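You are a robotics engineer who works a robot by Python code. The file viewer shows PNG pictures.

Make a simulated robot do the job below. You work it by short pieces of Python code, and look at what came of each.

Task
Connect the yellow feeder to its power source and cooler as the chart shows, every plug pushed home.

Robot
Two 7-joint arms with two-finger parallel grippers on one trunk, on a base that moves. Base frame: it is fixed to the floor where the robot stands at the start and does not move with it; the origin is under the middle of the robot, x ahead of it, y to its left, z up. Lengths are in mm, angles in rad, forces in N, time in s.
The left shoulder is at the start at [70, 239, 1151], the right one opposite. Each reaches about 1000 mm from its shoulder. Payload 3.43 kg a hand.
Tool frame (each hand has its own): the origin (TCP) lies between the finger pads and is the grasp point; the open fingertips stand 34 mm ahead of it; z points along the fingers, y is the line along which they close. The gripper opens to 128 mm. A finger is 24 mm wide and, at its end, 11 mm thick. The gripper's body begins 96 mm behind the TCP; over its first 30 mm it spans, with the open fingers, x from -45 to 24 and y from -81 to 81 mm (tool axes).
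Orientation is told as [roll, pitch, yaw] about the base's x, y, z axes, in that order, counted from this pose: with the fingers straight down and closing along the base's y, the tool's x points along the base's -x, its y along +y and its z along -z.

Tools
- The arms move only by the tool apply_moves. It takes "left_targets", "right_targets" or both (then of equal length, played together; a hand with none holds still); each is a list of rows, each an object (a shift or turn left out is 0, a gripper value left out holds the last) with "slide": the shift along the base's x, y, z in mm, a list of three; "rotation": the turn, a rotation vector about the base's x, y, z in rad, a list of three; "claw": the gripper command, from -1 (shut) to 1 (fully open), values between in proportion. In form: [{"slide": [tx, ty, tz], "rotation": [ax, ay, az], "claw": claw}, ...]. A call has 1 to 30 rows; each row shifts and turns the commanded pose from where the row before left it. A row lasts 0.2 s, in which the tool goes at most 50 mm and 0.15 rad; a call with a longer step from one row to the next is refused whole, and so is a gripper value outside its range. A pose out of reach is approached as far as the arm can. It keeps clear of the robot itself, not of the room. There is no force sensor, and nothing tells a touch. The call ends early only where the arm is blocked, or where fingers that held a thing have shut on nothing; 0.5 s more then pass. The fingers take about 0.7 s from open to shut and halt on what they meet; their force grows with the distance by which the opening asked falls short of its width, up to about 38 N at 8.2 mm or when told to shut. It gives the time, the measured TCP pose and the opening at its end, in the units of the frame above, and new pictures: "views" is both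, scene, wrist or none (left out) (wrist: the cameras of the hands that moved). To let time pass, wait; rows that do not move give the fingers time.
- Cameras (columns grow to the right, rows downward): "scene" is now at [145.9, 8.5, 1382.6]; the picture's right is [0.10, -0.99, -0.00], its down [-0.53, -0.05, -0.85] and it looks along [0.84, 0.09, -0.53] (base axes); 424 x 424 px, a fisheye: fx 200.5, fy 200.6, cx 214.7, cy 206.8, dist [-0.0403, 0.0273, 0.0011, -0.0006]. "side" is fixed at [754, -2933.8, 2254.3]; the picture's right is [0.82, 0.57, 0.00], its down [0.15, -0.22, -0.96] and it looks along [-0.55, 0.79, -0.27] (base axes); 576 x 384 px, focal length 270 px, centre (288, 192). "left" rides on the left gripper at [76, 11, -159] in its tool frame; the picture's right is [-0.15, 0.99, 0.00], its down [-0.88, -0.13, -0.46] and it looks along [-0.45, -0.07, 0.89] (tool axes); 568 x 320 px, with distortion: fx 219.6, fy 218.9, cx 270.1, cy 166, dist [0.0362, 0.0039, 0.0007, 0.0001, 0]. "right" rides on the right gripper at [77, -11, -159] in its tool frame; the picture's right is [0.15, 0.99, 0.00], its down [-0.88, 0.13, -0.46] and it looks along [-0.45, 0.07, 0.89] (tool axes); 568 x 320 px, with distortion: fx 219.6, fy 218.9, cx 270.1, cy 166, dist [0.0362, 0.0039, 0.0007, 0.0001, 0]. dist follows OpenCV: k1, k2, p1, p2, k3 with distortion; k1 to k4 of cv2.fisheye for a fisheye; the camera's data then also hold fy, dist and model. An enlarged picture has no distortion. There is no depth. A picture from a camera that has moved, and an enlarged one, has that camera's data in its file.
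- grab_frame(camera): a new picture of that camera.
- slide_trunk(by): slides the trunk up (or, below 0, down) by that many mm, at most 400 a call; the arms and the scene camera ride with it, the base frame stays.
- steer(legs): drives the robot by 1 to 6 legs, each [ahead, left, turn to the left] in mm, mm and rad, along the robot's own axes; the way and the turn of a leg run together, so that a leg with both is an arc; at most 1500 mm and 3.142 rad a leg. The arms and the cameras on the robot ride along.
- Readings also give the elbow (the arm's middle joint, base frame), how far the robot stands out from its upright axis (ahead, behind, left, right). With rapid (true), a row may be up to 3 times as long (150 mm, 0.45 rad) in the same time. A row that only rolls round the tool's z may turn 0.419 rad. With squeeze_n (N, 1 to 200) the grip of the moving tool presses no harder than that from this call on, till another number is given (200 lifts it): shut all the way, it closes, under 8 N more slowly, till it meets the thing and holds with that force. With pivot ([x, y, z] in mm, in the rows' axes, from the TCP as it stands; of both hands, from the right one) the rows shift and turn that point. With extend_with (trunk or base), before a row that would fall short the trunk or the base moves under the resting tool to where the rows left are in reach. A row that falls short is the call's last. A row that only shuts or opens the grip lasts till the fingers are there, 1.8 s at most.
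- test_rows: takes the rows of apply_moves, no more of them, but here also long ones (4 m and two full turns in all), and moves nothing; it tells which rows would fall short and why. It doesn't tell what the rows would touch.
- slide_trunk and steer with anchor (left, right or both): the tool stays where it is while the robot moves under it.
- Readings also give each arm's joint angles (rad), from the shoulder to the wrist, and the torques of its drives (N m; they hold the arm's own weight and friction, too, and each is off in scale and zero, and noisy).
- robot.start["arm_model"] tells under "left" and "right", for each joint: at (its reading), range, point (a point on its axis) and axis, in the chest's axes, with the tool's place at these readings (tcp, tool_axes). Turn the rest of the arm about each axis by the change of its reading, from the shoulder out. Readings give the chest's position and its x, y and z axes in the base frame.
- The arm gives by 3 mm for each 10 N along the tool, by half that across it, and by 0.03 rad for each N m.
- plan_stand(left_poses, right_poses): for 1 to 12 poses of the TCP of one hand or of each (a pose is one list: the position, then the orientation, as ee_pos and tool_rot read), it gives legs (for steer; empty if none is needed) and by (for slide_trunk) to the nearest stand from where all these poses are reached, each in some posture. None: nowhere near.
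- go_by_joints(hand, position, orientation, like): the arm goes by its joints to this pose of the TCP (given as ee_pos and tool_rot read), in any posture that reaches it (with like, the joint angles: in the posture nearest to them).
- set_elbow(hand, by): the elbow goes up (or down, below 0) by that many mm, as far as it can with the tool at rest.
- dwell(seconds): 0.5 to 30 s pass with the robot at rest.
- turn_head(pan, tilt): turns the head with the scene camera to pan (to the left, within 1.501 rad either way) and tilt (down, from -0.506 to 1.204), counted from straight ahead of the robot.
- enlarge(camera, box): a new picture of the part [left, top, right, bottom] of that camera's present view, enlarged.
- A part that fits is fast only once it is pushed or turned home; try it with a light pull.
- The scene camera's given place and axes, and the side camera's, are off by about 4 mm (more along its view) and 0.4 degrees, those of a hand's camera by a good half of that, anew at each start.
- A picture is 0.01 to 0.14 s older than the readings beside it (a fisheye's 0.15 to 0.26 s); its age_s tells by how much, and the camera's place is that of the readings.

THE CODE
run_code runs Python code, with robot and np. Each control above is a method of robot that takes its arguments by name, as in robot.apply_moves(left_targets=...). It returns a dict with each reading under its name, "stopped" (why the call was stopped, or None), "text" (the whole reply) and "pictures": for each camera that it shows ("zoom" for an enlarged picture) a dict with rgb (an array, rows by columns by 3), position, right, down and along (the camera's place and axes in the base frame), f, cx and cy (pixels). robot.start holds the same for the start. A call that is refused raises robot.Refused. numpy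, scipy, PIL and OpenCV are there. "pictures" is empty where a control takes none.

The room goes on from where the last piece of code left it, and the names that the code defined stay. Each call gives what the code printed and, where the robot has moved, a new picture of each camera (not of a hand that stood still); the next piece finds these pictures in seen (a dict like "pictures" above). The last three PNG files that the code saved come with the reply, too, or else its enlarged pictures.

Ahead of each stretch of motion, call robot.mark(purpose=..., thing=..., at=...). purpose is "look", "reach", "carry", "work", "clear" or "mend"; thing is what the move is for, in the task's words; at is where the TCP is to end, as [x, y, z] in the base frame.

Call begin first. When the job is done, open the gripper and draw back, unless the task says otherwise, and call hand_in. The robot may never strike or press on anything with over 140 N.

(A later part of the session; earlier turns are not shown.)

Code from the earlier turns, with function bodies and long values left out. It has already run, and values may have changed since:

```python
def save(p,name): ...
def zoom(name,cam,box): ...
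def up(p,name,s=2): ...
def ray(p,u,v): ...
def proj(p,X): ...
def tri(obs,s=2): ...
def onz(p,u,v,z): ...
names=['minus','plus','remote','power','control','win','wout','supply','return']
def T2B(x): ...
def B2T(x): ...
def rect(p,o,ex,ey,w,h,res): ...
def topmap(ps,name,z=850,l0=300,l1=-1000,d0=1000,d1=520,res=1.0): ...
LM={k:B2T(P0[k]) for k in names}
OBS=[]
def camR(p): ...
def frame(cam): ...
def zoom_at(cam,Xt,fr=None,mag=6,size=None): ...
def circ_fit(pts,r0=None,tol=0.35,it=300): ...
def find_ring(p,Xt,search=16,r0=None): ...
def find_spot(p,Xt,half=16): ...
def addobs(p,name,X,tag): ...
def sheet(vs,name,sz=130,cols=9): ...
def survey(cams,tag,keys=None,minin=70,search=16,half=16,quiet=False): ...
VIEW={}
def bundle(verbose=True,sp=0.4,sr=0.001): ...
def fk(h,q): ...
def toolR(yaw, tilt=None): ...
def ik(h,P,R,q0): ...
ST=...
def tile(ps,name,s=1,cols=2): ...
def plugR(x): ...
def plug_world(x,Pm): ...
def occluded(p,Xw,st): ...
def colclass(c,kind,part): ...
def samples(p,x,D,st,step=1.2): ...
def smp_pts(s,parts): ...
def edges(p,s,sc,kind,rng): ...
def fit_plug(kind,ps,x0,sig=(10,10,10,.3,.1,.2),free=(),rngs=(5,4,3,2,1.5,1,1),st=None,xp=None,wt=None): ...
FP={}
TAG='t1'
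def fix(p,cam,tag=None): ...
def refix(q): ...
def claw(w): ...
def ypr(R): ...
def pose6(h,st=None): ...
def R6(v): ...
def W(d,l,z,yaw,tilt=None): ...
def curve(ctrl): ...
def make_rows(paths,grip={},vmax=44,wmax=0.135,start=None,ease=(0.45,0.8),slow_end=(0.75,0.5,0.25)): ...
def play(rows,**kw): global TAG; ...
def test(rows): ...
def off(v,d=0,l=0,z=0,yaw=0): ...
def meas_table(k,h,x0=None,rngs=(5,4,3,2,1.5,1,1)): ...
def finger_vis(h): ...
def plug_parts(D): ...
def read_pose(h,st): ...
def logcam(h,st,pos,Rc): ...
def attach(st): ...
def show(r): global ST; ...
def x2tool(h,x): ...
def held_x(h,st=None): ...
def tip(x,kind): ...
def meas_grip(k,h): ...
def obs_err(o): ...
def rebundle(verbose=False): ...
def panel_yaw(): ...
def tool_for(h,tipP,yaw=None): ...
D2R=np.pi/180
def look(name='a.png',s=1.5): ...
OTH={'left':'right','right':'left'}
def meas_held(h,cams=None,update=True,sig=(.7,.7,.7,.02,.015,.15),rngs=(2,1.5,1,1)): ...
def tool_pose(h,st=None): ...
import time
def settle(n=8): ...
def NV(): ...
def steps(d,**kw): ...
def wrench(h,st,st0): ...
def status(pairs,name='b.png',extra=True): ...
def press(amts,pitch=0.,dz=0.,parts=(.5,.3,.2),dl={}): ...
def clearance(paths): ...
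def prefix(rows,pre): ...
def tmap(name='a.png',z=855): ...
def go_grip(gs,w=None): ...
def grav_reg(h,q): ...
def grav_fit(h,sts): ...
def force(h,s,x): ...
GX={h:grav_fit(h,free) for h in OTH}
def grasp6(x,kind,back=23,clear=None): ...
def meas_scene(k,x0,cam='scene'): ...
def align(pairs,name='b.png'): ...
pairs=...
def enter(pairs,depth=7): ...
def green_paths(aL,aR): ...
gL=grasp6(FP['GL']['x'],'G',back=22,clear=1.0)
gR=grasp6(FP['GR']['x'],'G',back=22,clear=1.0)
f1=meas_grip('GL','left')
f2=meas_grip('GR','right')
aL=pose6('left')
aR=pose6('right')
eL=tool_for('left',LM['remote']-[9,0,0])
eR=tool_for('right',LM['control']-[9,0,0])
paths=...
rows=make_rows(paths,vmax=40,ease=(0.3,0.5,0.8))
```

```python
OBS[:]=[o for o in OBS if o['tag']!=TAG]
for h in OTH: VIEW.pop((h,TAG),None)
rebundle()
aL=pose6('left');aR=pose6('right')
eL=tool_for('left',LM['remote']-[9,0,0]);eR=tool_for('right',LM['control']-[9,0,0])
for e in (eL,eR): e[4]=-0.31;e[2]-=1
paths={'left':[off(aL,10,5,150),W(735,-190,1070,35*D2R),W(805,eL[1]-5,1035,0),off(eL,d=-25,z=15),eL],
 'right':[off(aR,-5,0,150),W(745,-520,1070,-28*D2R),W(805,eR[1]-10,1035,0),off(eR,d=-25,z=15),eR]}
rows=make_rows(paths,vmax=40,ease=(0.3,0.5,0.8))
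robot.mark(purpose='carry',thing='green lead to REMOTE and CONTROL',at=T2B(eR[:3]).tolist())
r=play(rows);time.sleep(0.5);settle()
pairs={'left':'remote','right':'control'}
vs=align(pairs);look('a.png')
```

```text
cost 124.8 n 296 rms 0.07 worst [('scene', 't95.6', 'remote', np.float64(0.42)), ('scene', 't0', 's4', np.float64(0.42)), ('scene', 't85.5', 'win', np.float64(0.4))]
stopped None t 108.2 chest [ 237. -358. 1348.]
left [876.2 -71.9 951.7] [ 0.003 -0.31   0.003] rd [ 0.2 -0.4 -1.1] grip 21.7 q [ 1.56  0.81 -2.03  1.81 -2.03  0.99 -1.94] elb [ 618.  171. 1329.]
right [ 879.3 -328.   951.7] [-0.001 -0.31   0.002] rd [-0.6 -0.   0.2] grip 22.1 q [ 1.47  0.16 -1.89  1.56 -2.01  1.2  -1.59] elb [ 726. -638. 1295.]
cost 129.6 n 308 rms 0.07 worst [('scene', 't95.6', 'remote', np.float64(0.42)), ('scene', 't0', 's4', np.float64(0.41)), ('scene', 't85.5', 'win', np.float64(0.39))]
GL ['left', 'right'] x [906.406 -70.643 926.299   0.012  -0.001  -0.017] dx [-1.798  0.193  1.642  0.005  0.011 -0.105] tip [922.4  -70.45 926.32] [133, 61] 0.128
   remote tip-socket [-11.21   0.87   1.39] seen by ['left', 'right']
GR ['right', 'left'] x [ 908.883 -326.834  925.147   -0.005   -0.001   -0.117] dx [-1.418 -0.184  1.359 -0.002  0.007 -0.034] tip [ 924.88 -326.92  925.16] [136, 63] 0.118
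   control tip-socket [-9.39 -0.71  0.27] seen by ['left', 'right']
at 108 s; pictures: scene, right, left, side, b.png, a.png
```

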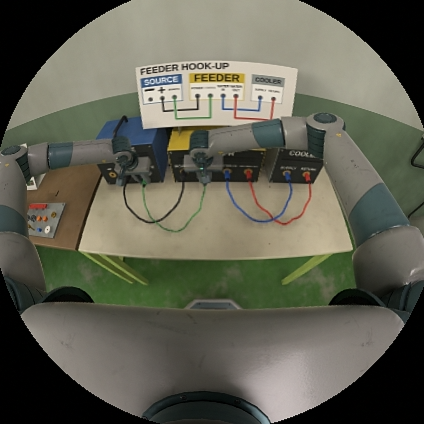

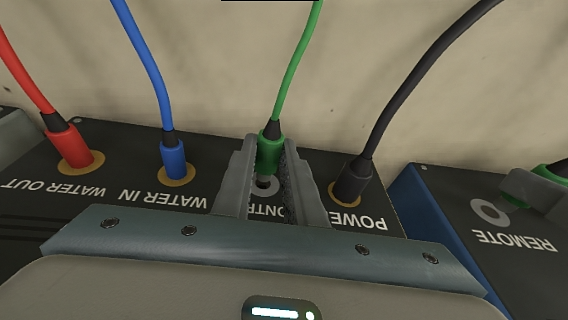

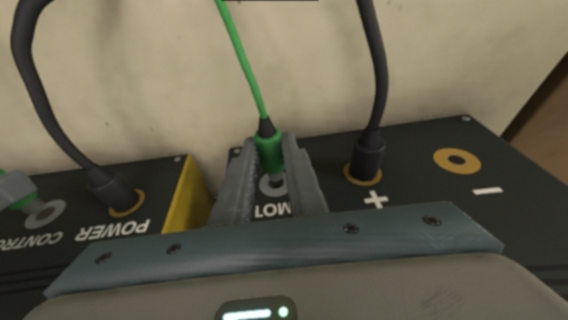

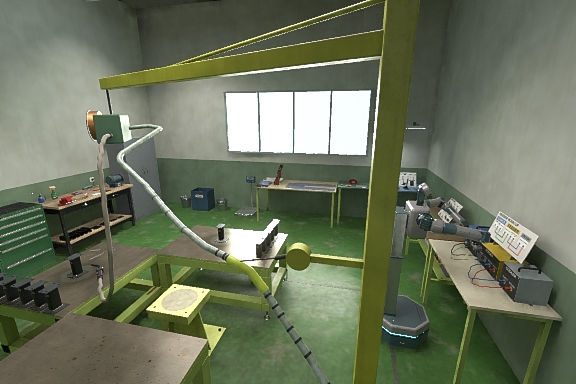

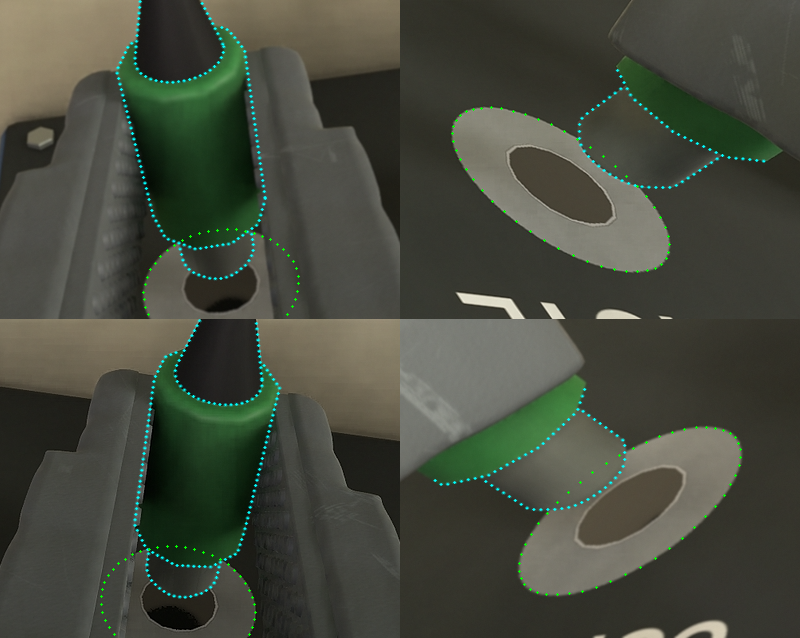

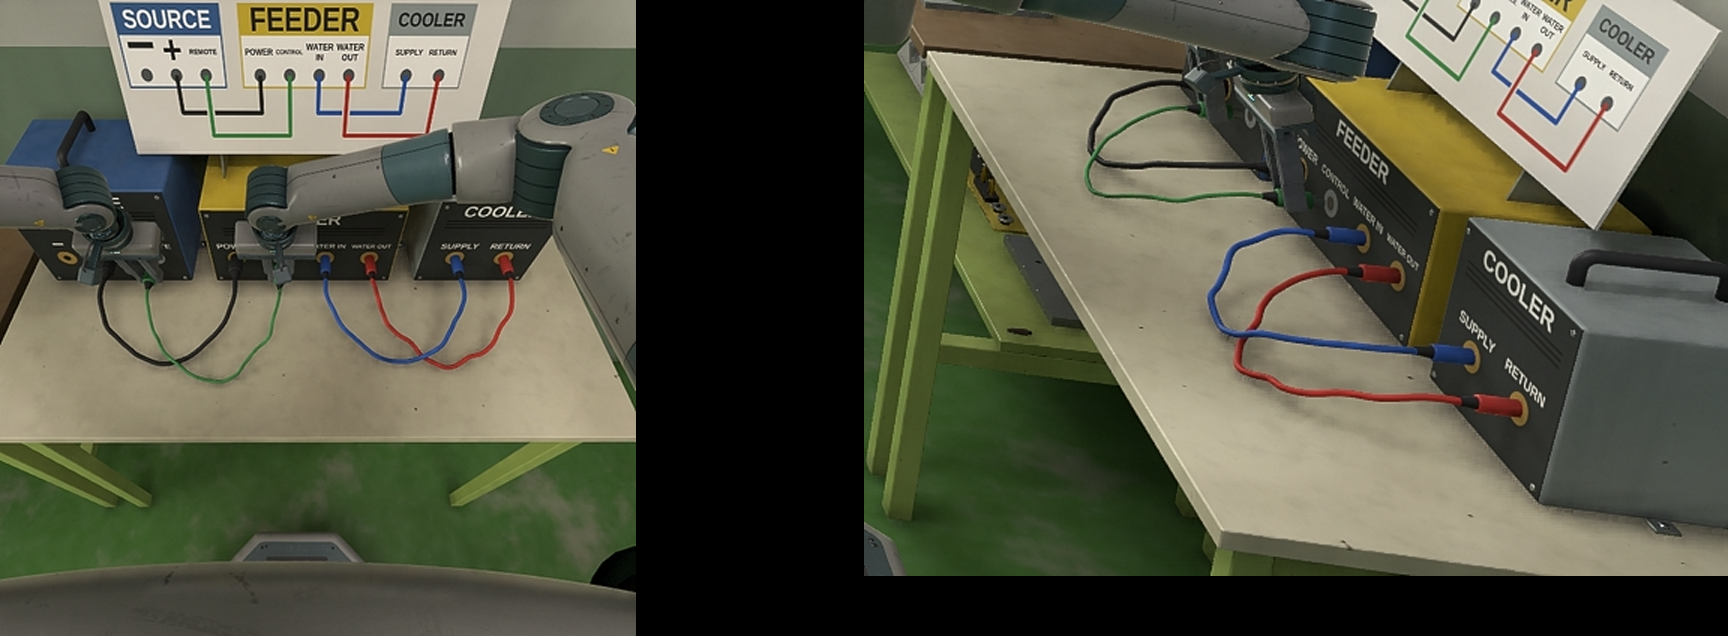

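```python
PRE=ST
robot.mark(purpose='work',thing='green plugs into REMOTE and CONTROL',at=T2B(eR[:3]+[25,0,0]).tolist())
enter(pairs);g=status(pairs,'a.png')
if all(-12<g[h][0]<-8 and np.linalg.norm(g[h][1:])<0.7 for h in pairs):
    press({h:-g[h][0]+10.5 for h in pairs},pitch=-0.016,dz=-0.7,parts=(.25,.25,.2,.18,.12));g=status(pairs)
```

```text
stopped None t 109.4 chest [ 236. -357. 1348.]
left [893.3 -70.6 950.8] [-0.009 -0.304  0.003] rd [-0.  -0.6 -1.4] grip 21.7 q [ 1.55  0.78 -2.02  1.74 -1.98  0.97 -2.  ] elb [ 626.  158. 1327.]
right [ 893.  -328.3  951.8] [ 0.007 -0.306  0.003] rd [ 0.6  2.7 -1.6] grip 22.1 q [ 1.46  0.15 -1.89  1.5  -1.99  1.18 -1.65] elb [ 725. -635. 1294.]
cost 131.6 n 316 rms 0.07 worst [('scene', 't95.6', 'remote', np.float64(0.42)), ('scene', 't0', 's4', np.float64(0.41)), ('scene', 't85.5', 'win', np.float64(0.4))]
GL ['left', 'right'] x [922.775 -71.154 925.04    0.001   0.008  -0.028] dx [-0.125  0.05  -0.036  0.001  0.004 -0.009] tip [938.77 -71.14 924.91] [130, 50] 0.187
   remote shoulder-socket [-10.82   0.16   0.11] tool moved [16.665 -0.16  -1.076 -0.012  0.006 -0.002] F [ 5.6 -1.3 -1.1]
GR ['right', 'left'] x [ 923.367 -326.326  924.854    0.003    0.008   -0.118] dx [-0.032  0.032 -0.123 -0.     0.005 -0.001] tip [ 939.37 -326.27  924.73] [130, 43] 0.159
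   control shoulder-socket [-10.89  -0.12  -0.04] tool moved [14.67   0.233 -0.081  0.009  0.003  0.   ] F [ 5.5  2.1 -3.9]
stopped None t 110.9 chest [ 227. -359. 1348.]
left [903.9 -70.8 950.7] [-0.004 -0.306  0.002] rd [ 0.2 -1.2 -0.6] grip 21.7 q [ 1.54  0.75 -2.01  1.67 -1.95  0.96 -2.05] elb [ 632.  152. 1326.]
right [ 904.1 -327.6  951.4] [ 0.011 -0.308 -0.003] rd [ 0.9 -0.  -0.5] grip 22.1 q [ 1.46  0.14 -1.88  1.43 -1.96  1.17 -1.72] elb [ 725. -628. 1288.]
cost 132.9 n 324 rms 0.07 worst [('scene', 't95.6', 'remote', np.float64(0.42)), ('scene', 't0', 's4', np.float64(0.41)), ('scene', 't85.5', 'win', np.float64(0.4))]
GL ['left', 'right'] x [933.497 -71.138 924.82    0.004   0.007  -0.018] dx [-0.249  0.058 -0.103 -0.     0.004  0.001] tip [949.5  -71.08 924.71] [119, 32] 0.165
   remote shoulder-socket [-0.07  0.15 -0.08] tool moved [27.491 -0.289 -1.313 -0.007  0.004 -0.002] F [27.6 -0.8 -4.8]
GR ['right', 'left'] x [ 934.26  -326.317  924.783    0.003    0.004   -0.125] dx [-0.124 -0.028 -0.075 -0.001  0.004 -0.003] tip [ 950.26 -326.27  924.71] [120, 36] 0.141
   control shoulder-socket [ 0.02 -0.12 -0.09] tool moved [25.625  0.417 -0.244  0.011  0.001 -0.005] F [25.3  4.1 -3.2]
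at 111 s; pictures: scene, right, left, side, a.png, b.png
```

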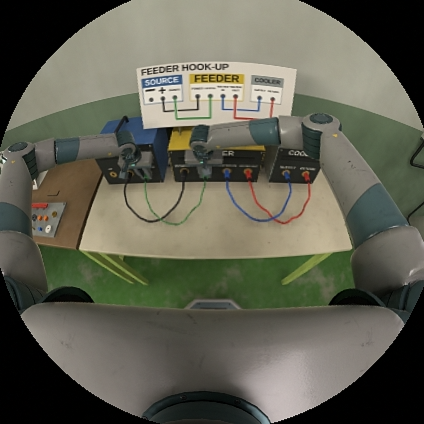

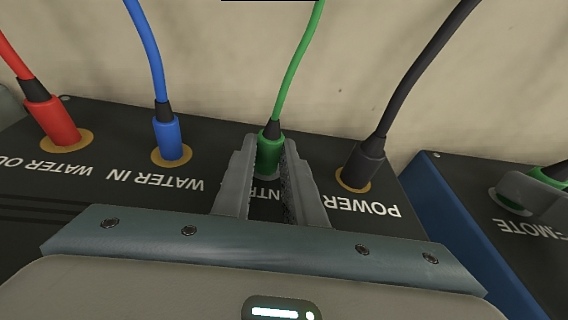

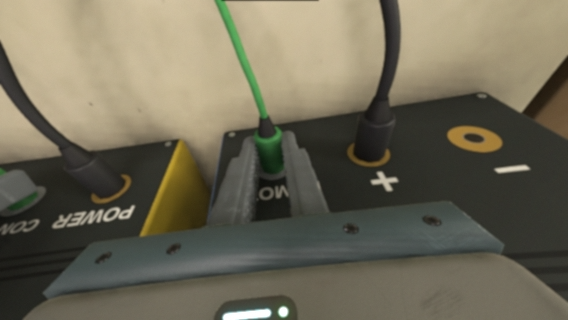

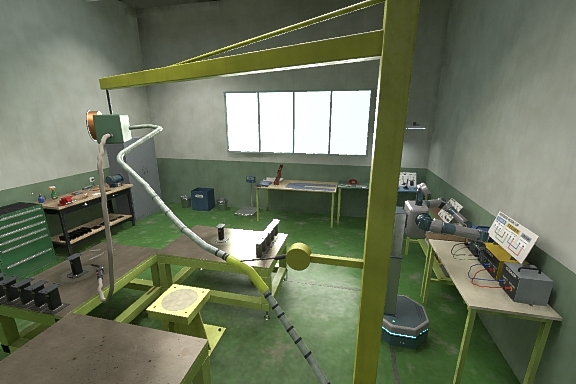

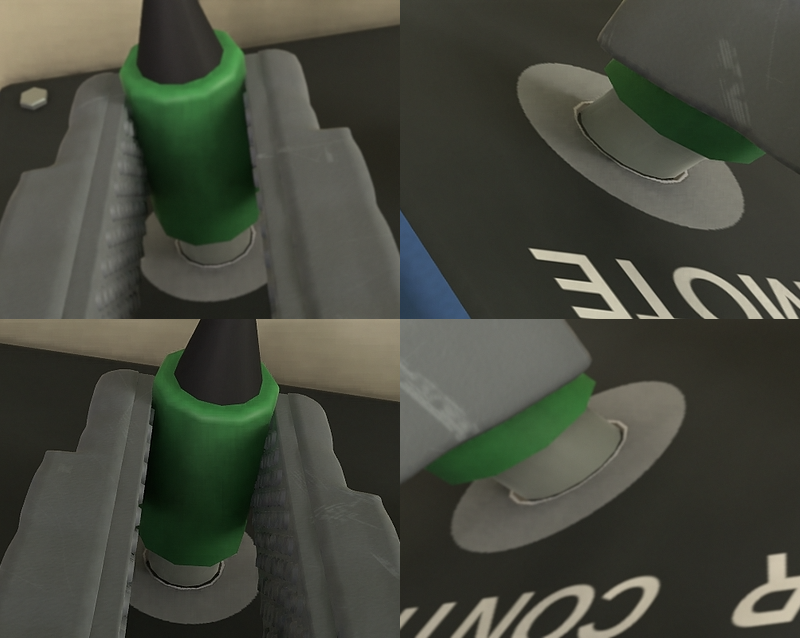

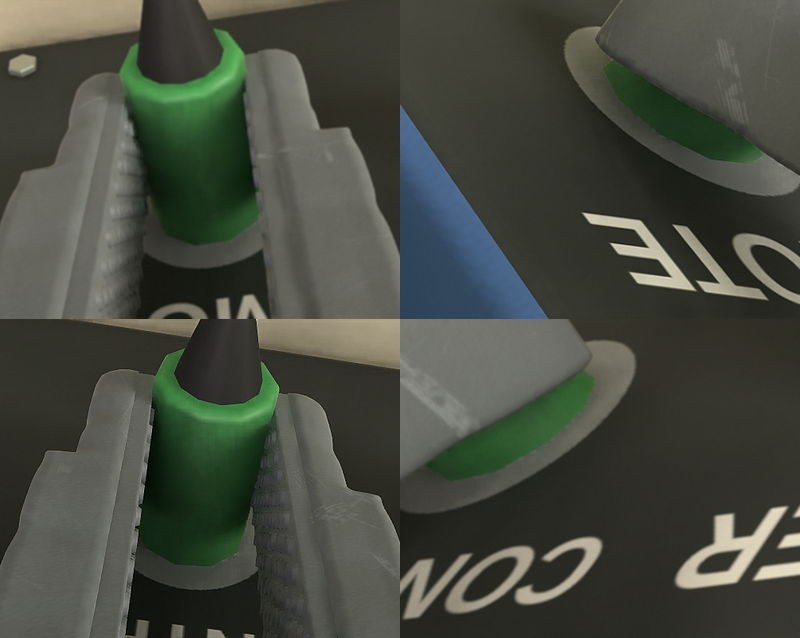

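```python
press({'left':-16.3,'right':-16.3},pitch=0.016,dz=0.7,parts=(.4,.35,.25));g=status(pairs)
```

```text
stopped None t 111.9 chest [ 239. -357. 1346.]
left [904.1 -71.7 950.4] [-0.005 -0.311  0.002] rd [-0.1 -0.3 -0.5] grip 21.7 q [ 1.55  0.77 -2.01  1.72 -1.98  0.97 -2.01] elb [ 628.  157. 1323.]
right [ 904.6 -327.8  950.5] [ 0.008 -0.315 -0.006] rd [ 0.1  0.3 -0. ] grip 22.1 q [ 1.47  0.14 -1.89  1.48 -1.99  1.18 -1.67] elb [ 723. -630. 1294.]
cost 136.7 n 332 rms 0.07 worst [('scene', 't95.6', 'remote', np.float64(0.42)), ('scene', 't0', 's4', np.float64(0.41)), ('scene', 't85.5', 'win', np.float64(0.4))]
GL ['left', 'right'] x [933.582 -71.205 924.837   0.003  -0.001  -0.021] dx [-0.166  0.073 -0.035 -0.001  0.001 -0.002] tip [949.58 -71.16 924.86] [119, 31] 0.159
   remote shoulder-socket [ 0.02  0.13 -0.11] tool moved [27.378 -0.327 -1.508 -0.009 -0.001 -0.001] F [-1.5 -1.9  0.4]
GR ['right', 'left'] x [ 934.264 -326.339  924.811   -0.001   -0.005   -0.123] dx [-0.137 -0.057  0.11  -0.002  0.001  0.   ] tip [ 950.26 -326.36  924.89] [119, 36] 0.127
   control shoulder-socket [ 0.04 -0.11 -0.12] tool moved [25.43   0.598 -0.564  0.008 -0.005 -0.007] F [-1.3  1.8 -2.3]
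at 112 s; pictures: scene, side, b.png
```

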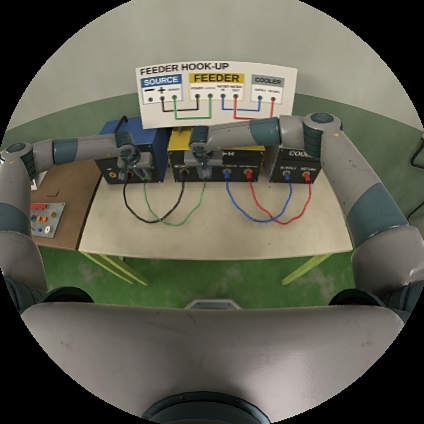

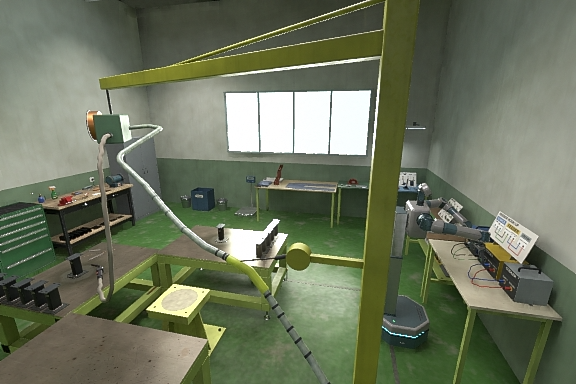

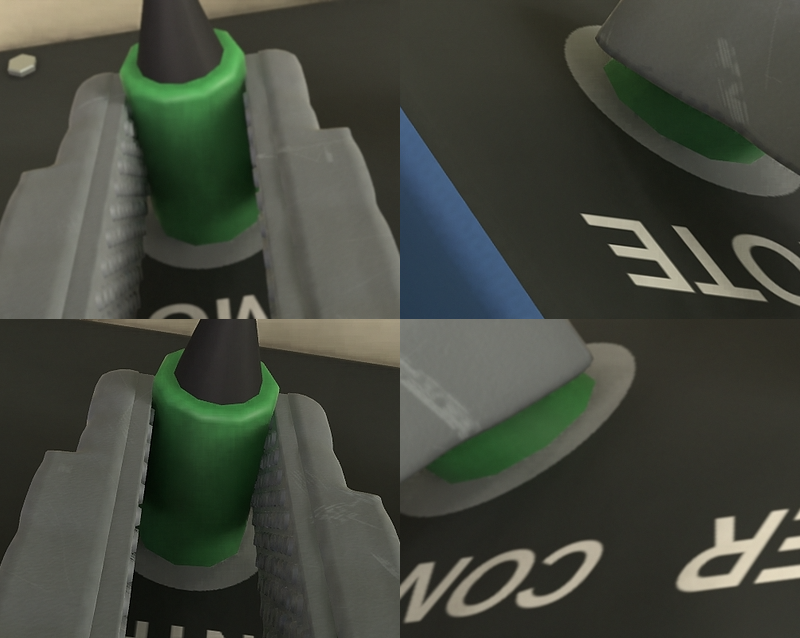

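```python
press({'left':-1.8,'right':-1.8},parts=(1,));g=status(pairs)
if all(g[h][0]>-0.4 for h in pairs):
    robot.mark(purpose='clear',thing='green plugs',at=T2B([780,-480,1100]).tolist())
    r=play({'left_targets':[dict(claw=claw(42))],'right_targets':[dict(claw=claw(42))]})
    aL=pose6('left');aR=pose6('right')
    rows=make_rows({'left':[off(aL,d=-28,z=90),W(780,-100,1100,0)],'right':[off(aR,d=-28,z=90),W(780,-480,1100,0)]})
    for k in rows: rows[k][3]['claw']=1
    r=play(rows);settle()
    vs=survey(['scene','left','right'],TAG,half=7,search=5,quiet=True,minin=55);rebundle()
    vv=[]
    for s,k in zip(names[1:],'BGBGURUR'):
        x0=np.r_[LM[s],panel_yaw(),0,0];ps=[p for p in (zoom_at(c,LM[s]-[20,0,0],size=80) for c in ('left','right','scene')) if p is not None]
        f=fit_plug(k,ps,x0,sig=(3,.3,.3,.03,.03,.2),rngs=(3,2,1.5,1));print(s,k,(f['x'][:3]-LM[s]).round(2),f['x'][3:5].round(3),f['n'])
        p=[p for p in ps if p['cam']==('left' if LM[s][1]>-280 else 'right')][0];vv.append(np.ascontiguousarray(p['rgb'][::-1,::-1][:,124:444]))
    tile(vv,'b.png',cols=4);look('a.png')
```

```text
stopped None t 112.5 chest [ 240. -357. 1347.]
left [904.3 -70.3 949.2] [-0.009 -0.314  0.002] rd [-0.5 -1.6  0.6] grip 21.7 q [ 1.55  0.78 -2.01  1.73 -1.99  0.97 -2.01] elb [ 626.  160. 1326.]
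right [ 904.1 -327.1  951.1] [ 0.008 -0.324 -0.004] rd [-0.9  0.1 -0.7] grip 22.1 q [ 1.47  0.15 -1.89  1.49 -2.    1.18 -1.65] elb [ 727. -633. 1292.]
cost 138.8 n 340 rms 0.07 worst [('scene', 't95.6', 'remote', np.float64(0.41)), ('scene', 't0', 's4', np.float64(0.41)), ('scene', 't85.5', 'win', np.float64(0.39))]
GL ['left', 'right'] x [933.661 -71.088 924.701  -0.003  -0.004  -0.015] dx [-0.131 -0.006 -0.057 -0.002  0.001  0.004] tip [949.66 -71.13 924.76] [120, 30] 0.169
   remote shoulder-socket [ 0.08  0.23 -0.23] tool moved [27.322 -0.009 -1.687 -0.012 -0.004 -0.002] F [-9.4 -0.2  4.4]
GR ['right', 'left'] x [ 934.152 -326.25   924.763    0.001   -0.014   -0.13 ] dx [-0.114 -0.039  0.083 -0.001  0.001 -0.007] tip [ 950.15 -326.24  924.99] [120, 31] 0.124
   control shoulder-socket [-0.09 -0.03 -0.16] tool moved [25.053  0.58  -0.852  0.009 -0.014 -0.006] F [-7.7 -0.4 -1.2]
stopped None t 113.5 chest [ 238. -356. 1349.]
left [898.1 -70.7 950.9] [-0.008 -0.307  0.001] rd [ 1.2 -0.1 -2.1] grip 41.5 q [ 1.55  0.78 -2.01  1.73 -1.98  0.97 -2.01] elb [ 626.  159. 1330.]
right [ 897.6 -327.9  950.4] [ 0.009 -0.305 -0.004] rd [1.7 1.3 0.5] grip 41.7 q [ 1.46  0.15 -1.89  1.48 -1.98  1.19 -1.67] elb [ 727. -632. 1292.]
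stopped None t 115.9 chest [ 236. -358. 1350.]
left [ 779.9 -100.5 1099.3] [ 0.002 -0.316 -0.003] rd [ 1.6 -0.2 -1.5] grip 127.8 q [ 1.81  0.92 -1.96  2.23 -1.9   1.25 -1.76] elb [ 581.  205. 1405.]
right [ 780.8 -481.2 1100.4] [ 0.001 -0.321  0.004] rd [-0.8  1.9 -1.1] grip 127.9 q [ 1.73  0.59 -1.84  2.18 -1.9   1.35 -1.49] elb [ 670. -810. 1402.]
cost 144.3 n 368 rms 0.07 worst [('scene', 't95.6', 'remote', np.float64(0.41)), ('scene', 't0', 's4', np.float64(0.4)), ('scene', 't85.5', 'win', np.float64(0.4))]
plus B [ 0.    0.46 -0.14] [-0.003 -0.   ] [68, 186, 159]
remote G [-0.03  0.19  0.02] [-0.003 -0.005] [139, 170, 130]
power B [ 0.05  0.05 -0.09] [ 0.014 -0.   ] [76, 154, 150]
control G [-0.35  0.06 -0.02] [ 0.005 -0.014] [120, 19, 143]
win U [-0.15  0.2  -0.  ] [-0.011 -0.005] [144, 128, 75]
wout R [-0.02 -0.16  0.01] [ 0.024 -0.008] [155, 128, 128]
supply U [-0.22 -0.01  0.01] [ 0.007 -0.002] [136, 73]
return R [ 0.07  0.23 -0.18] [-0.014 -0.005] [149, 130]
at 116 s; pictures: scene, right, left, side, b.png, a.png
```

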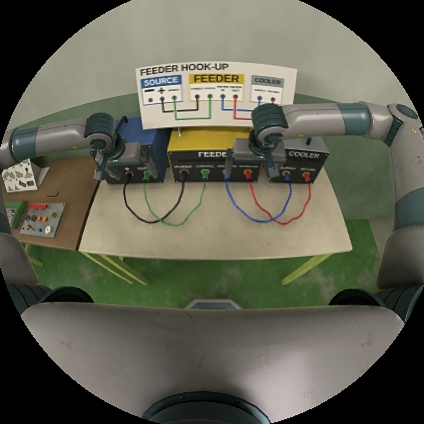

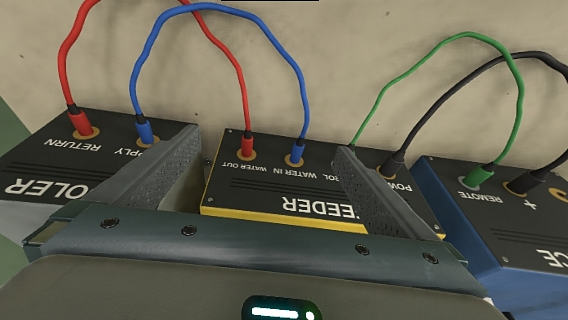

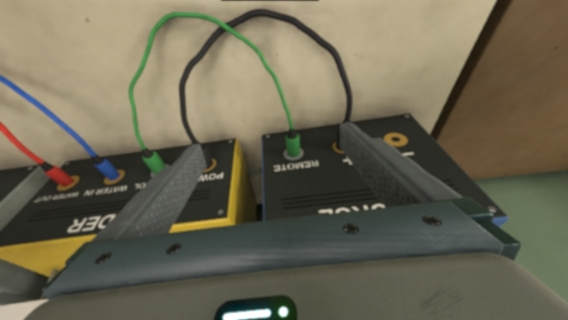

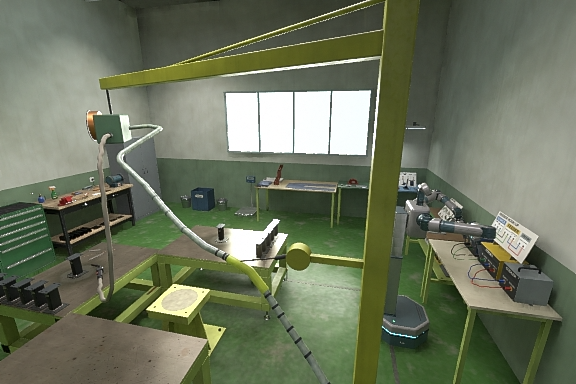

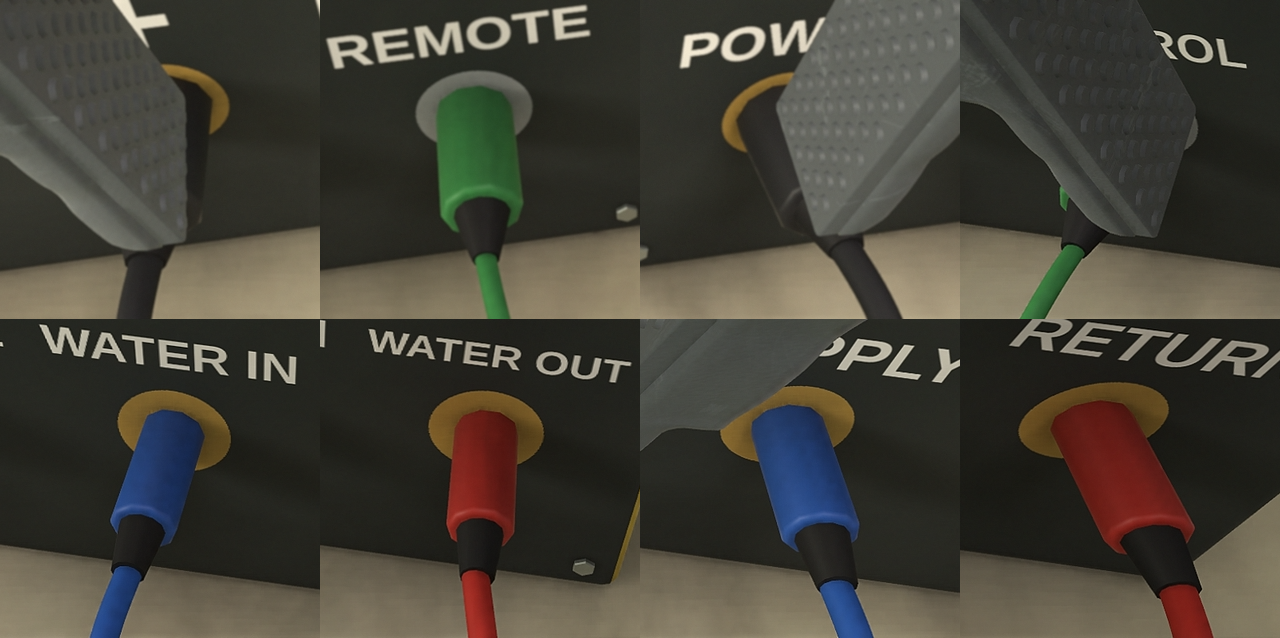

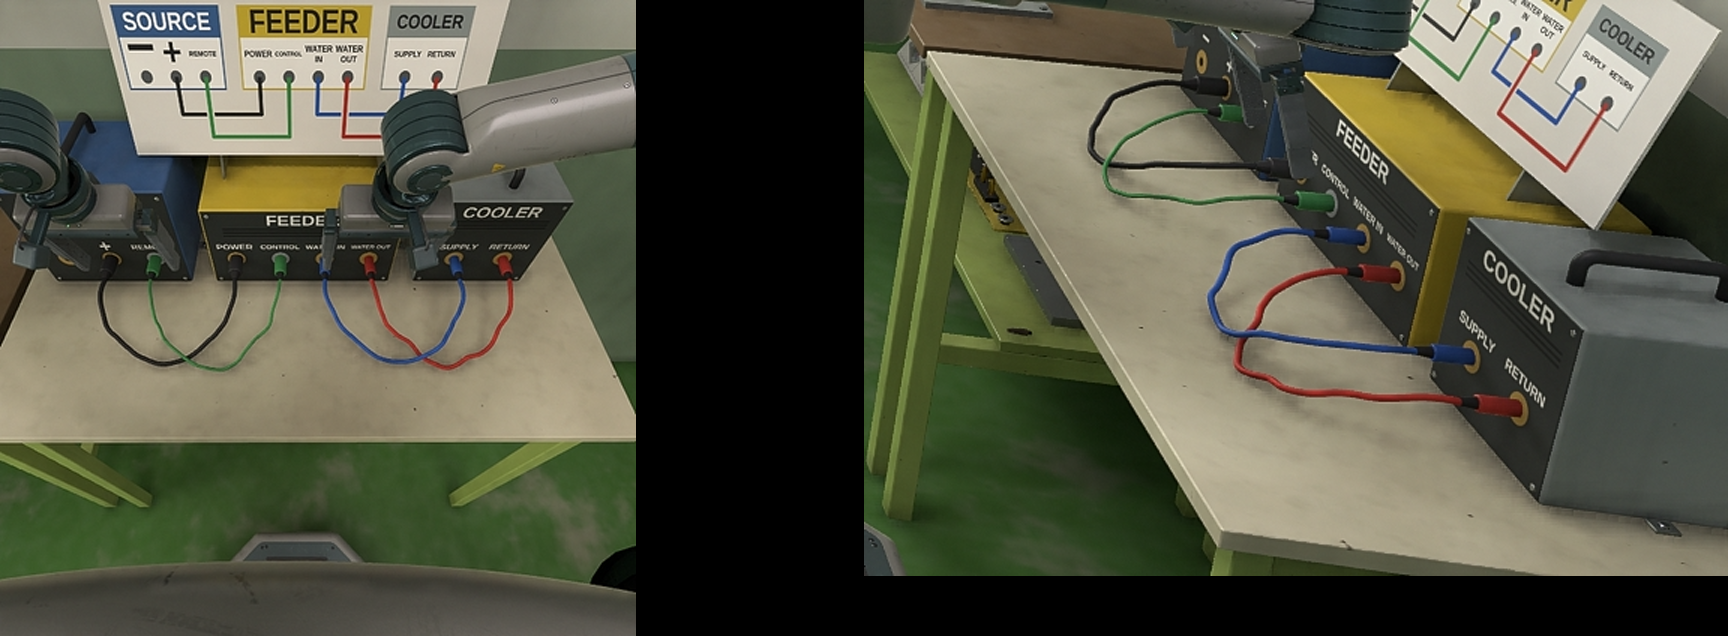

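Request:
hand_in()

```text
Handed in.
```

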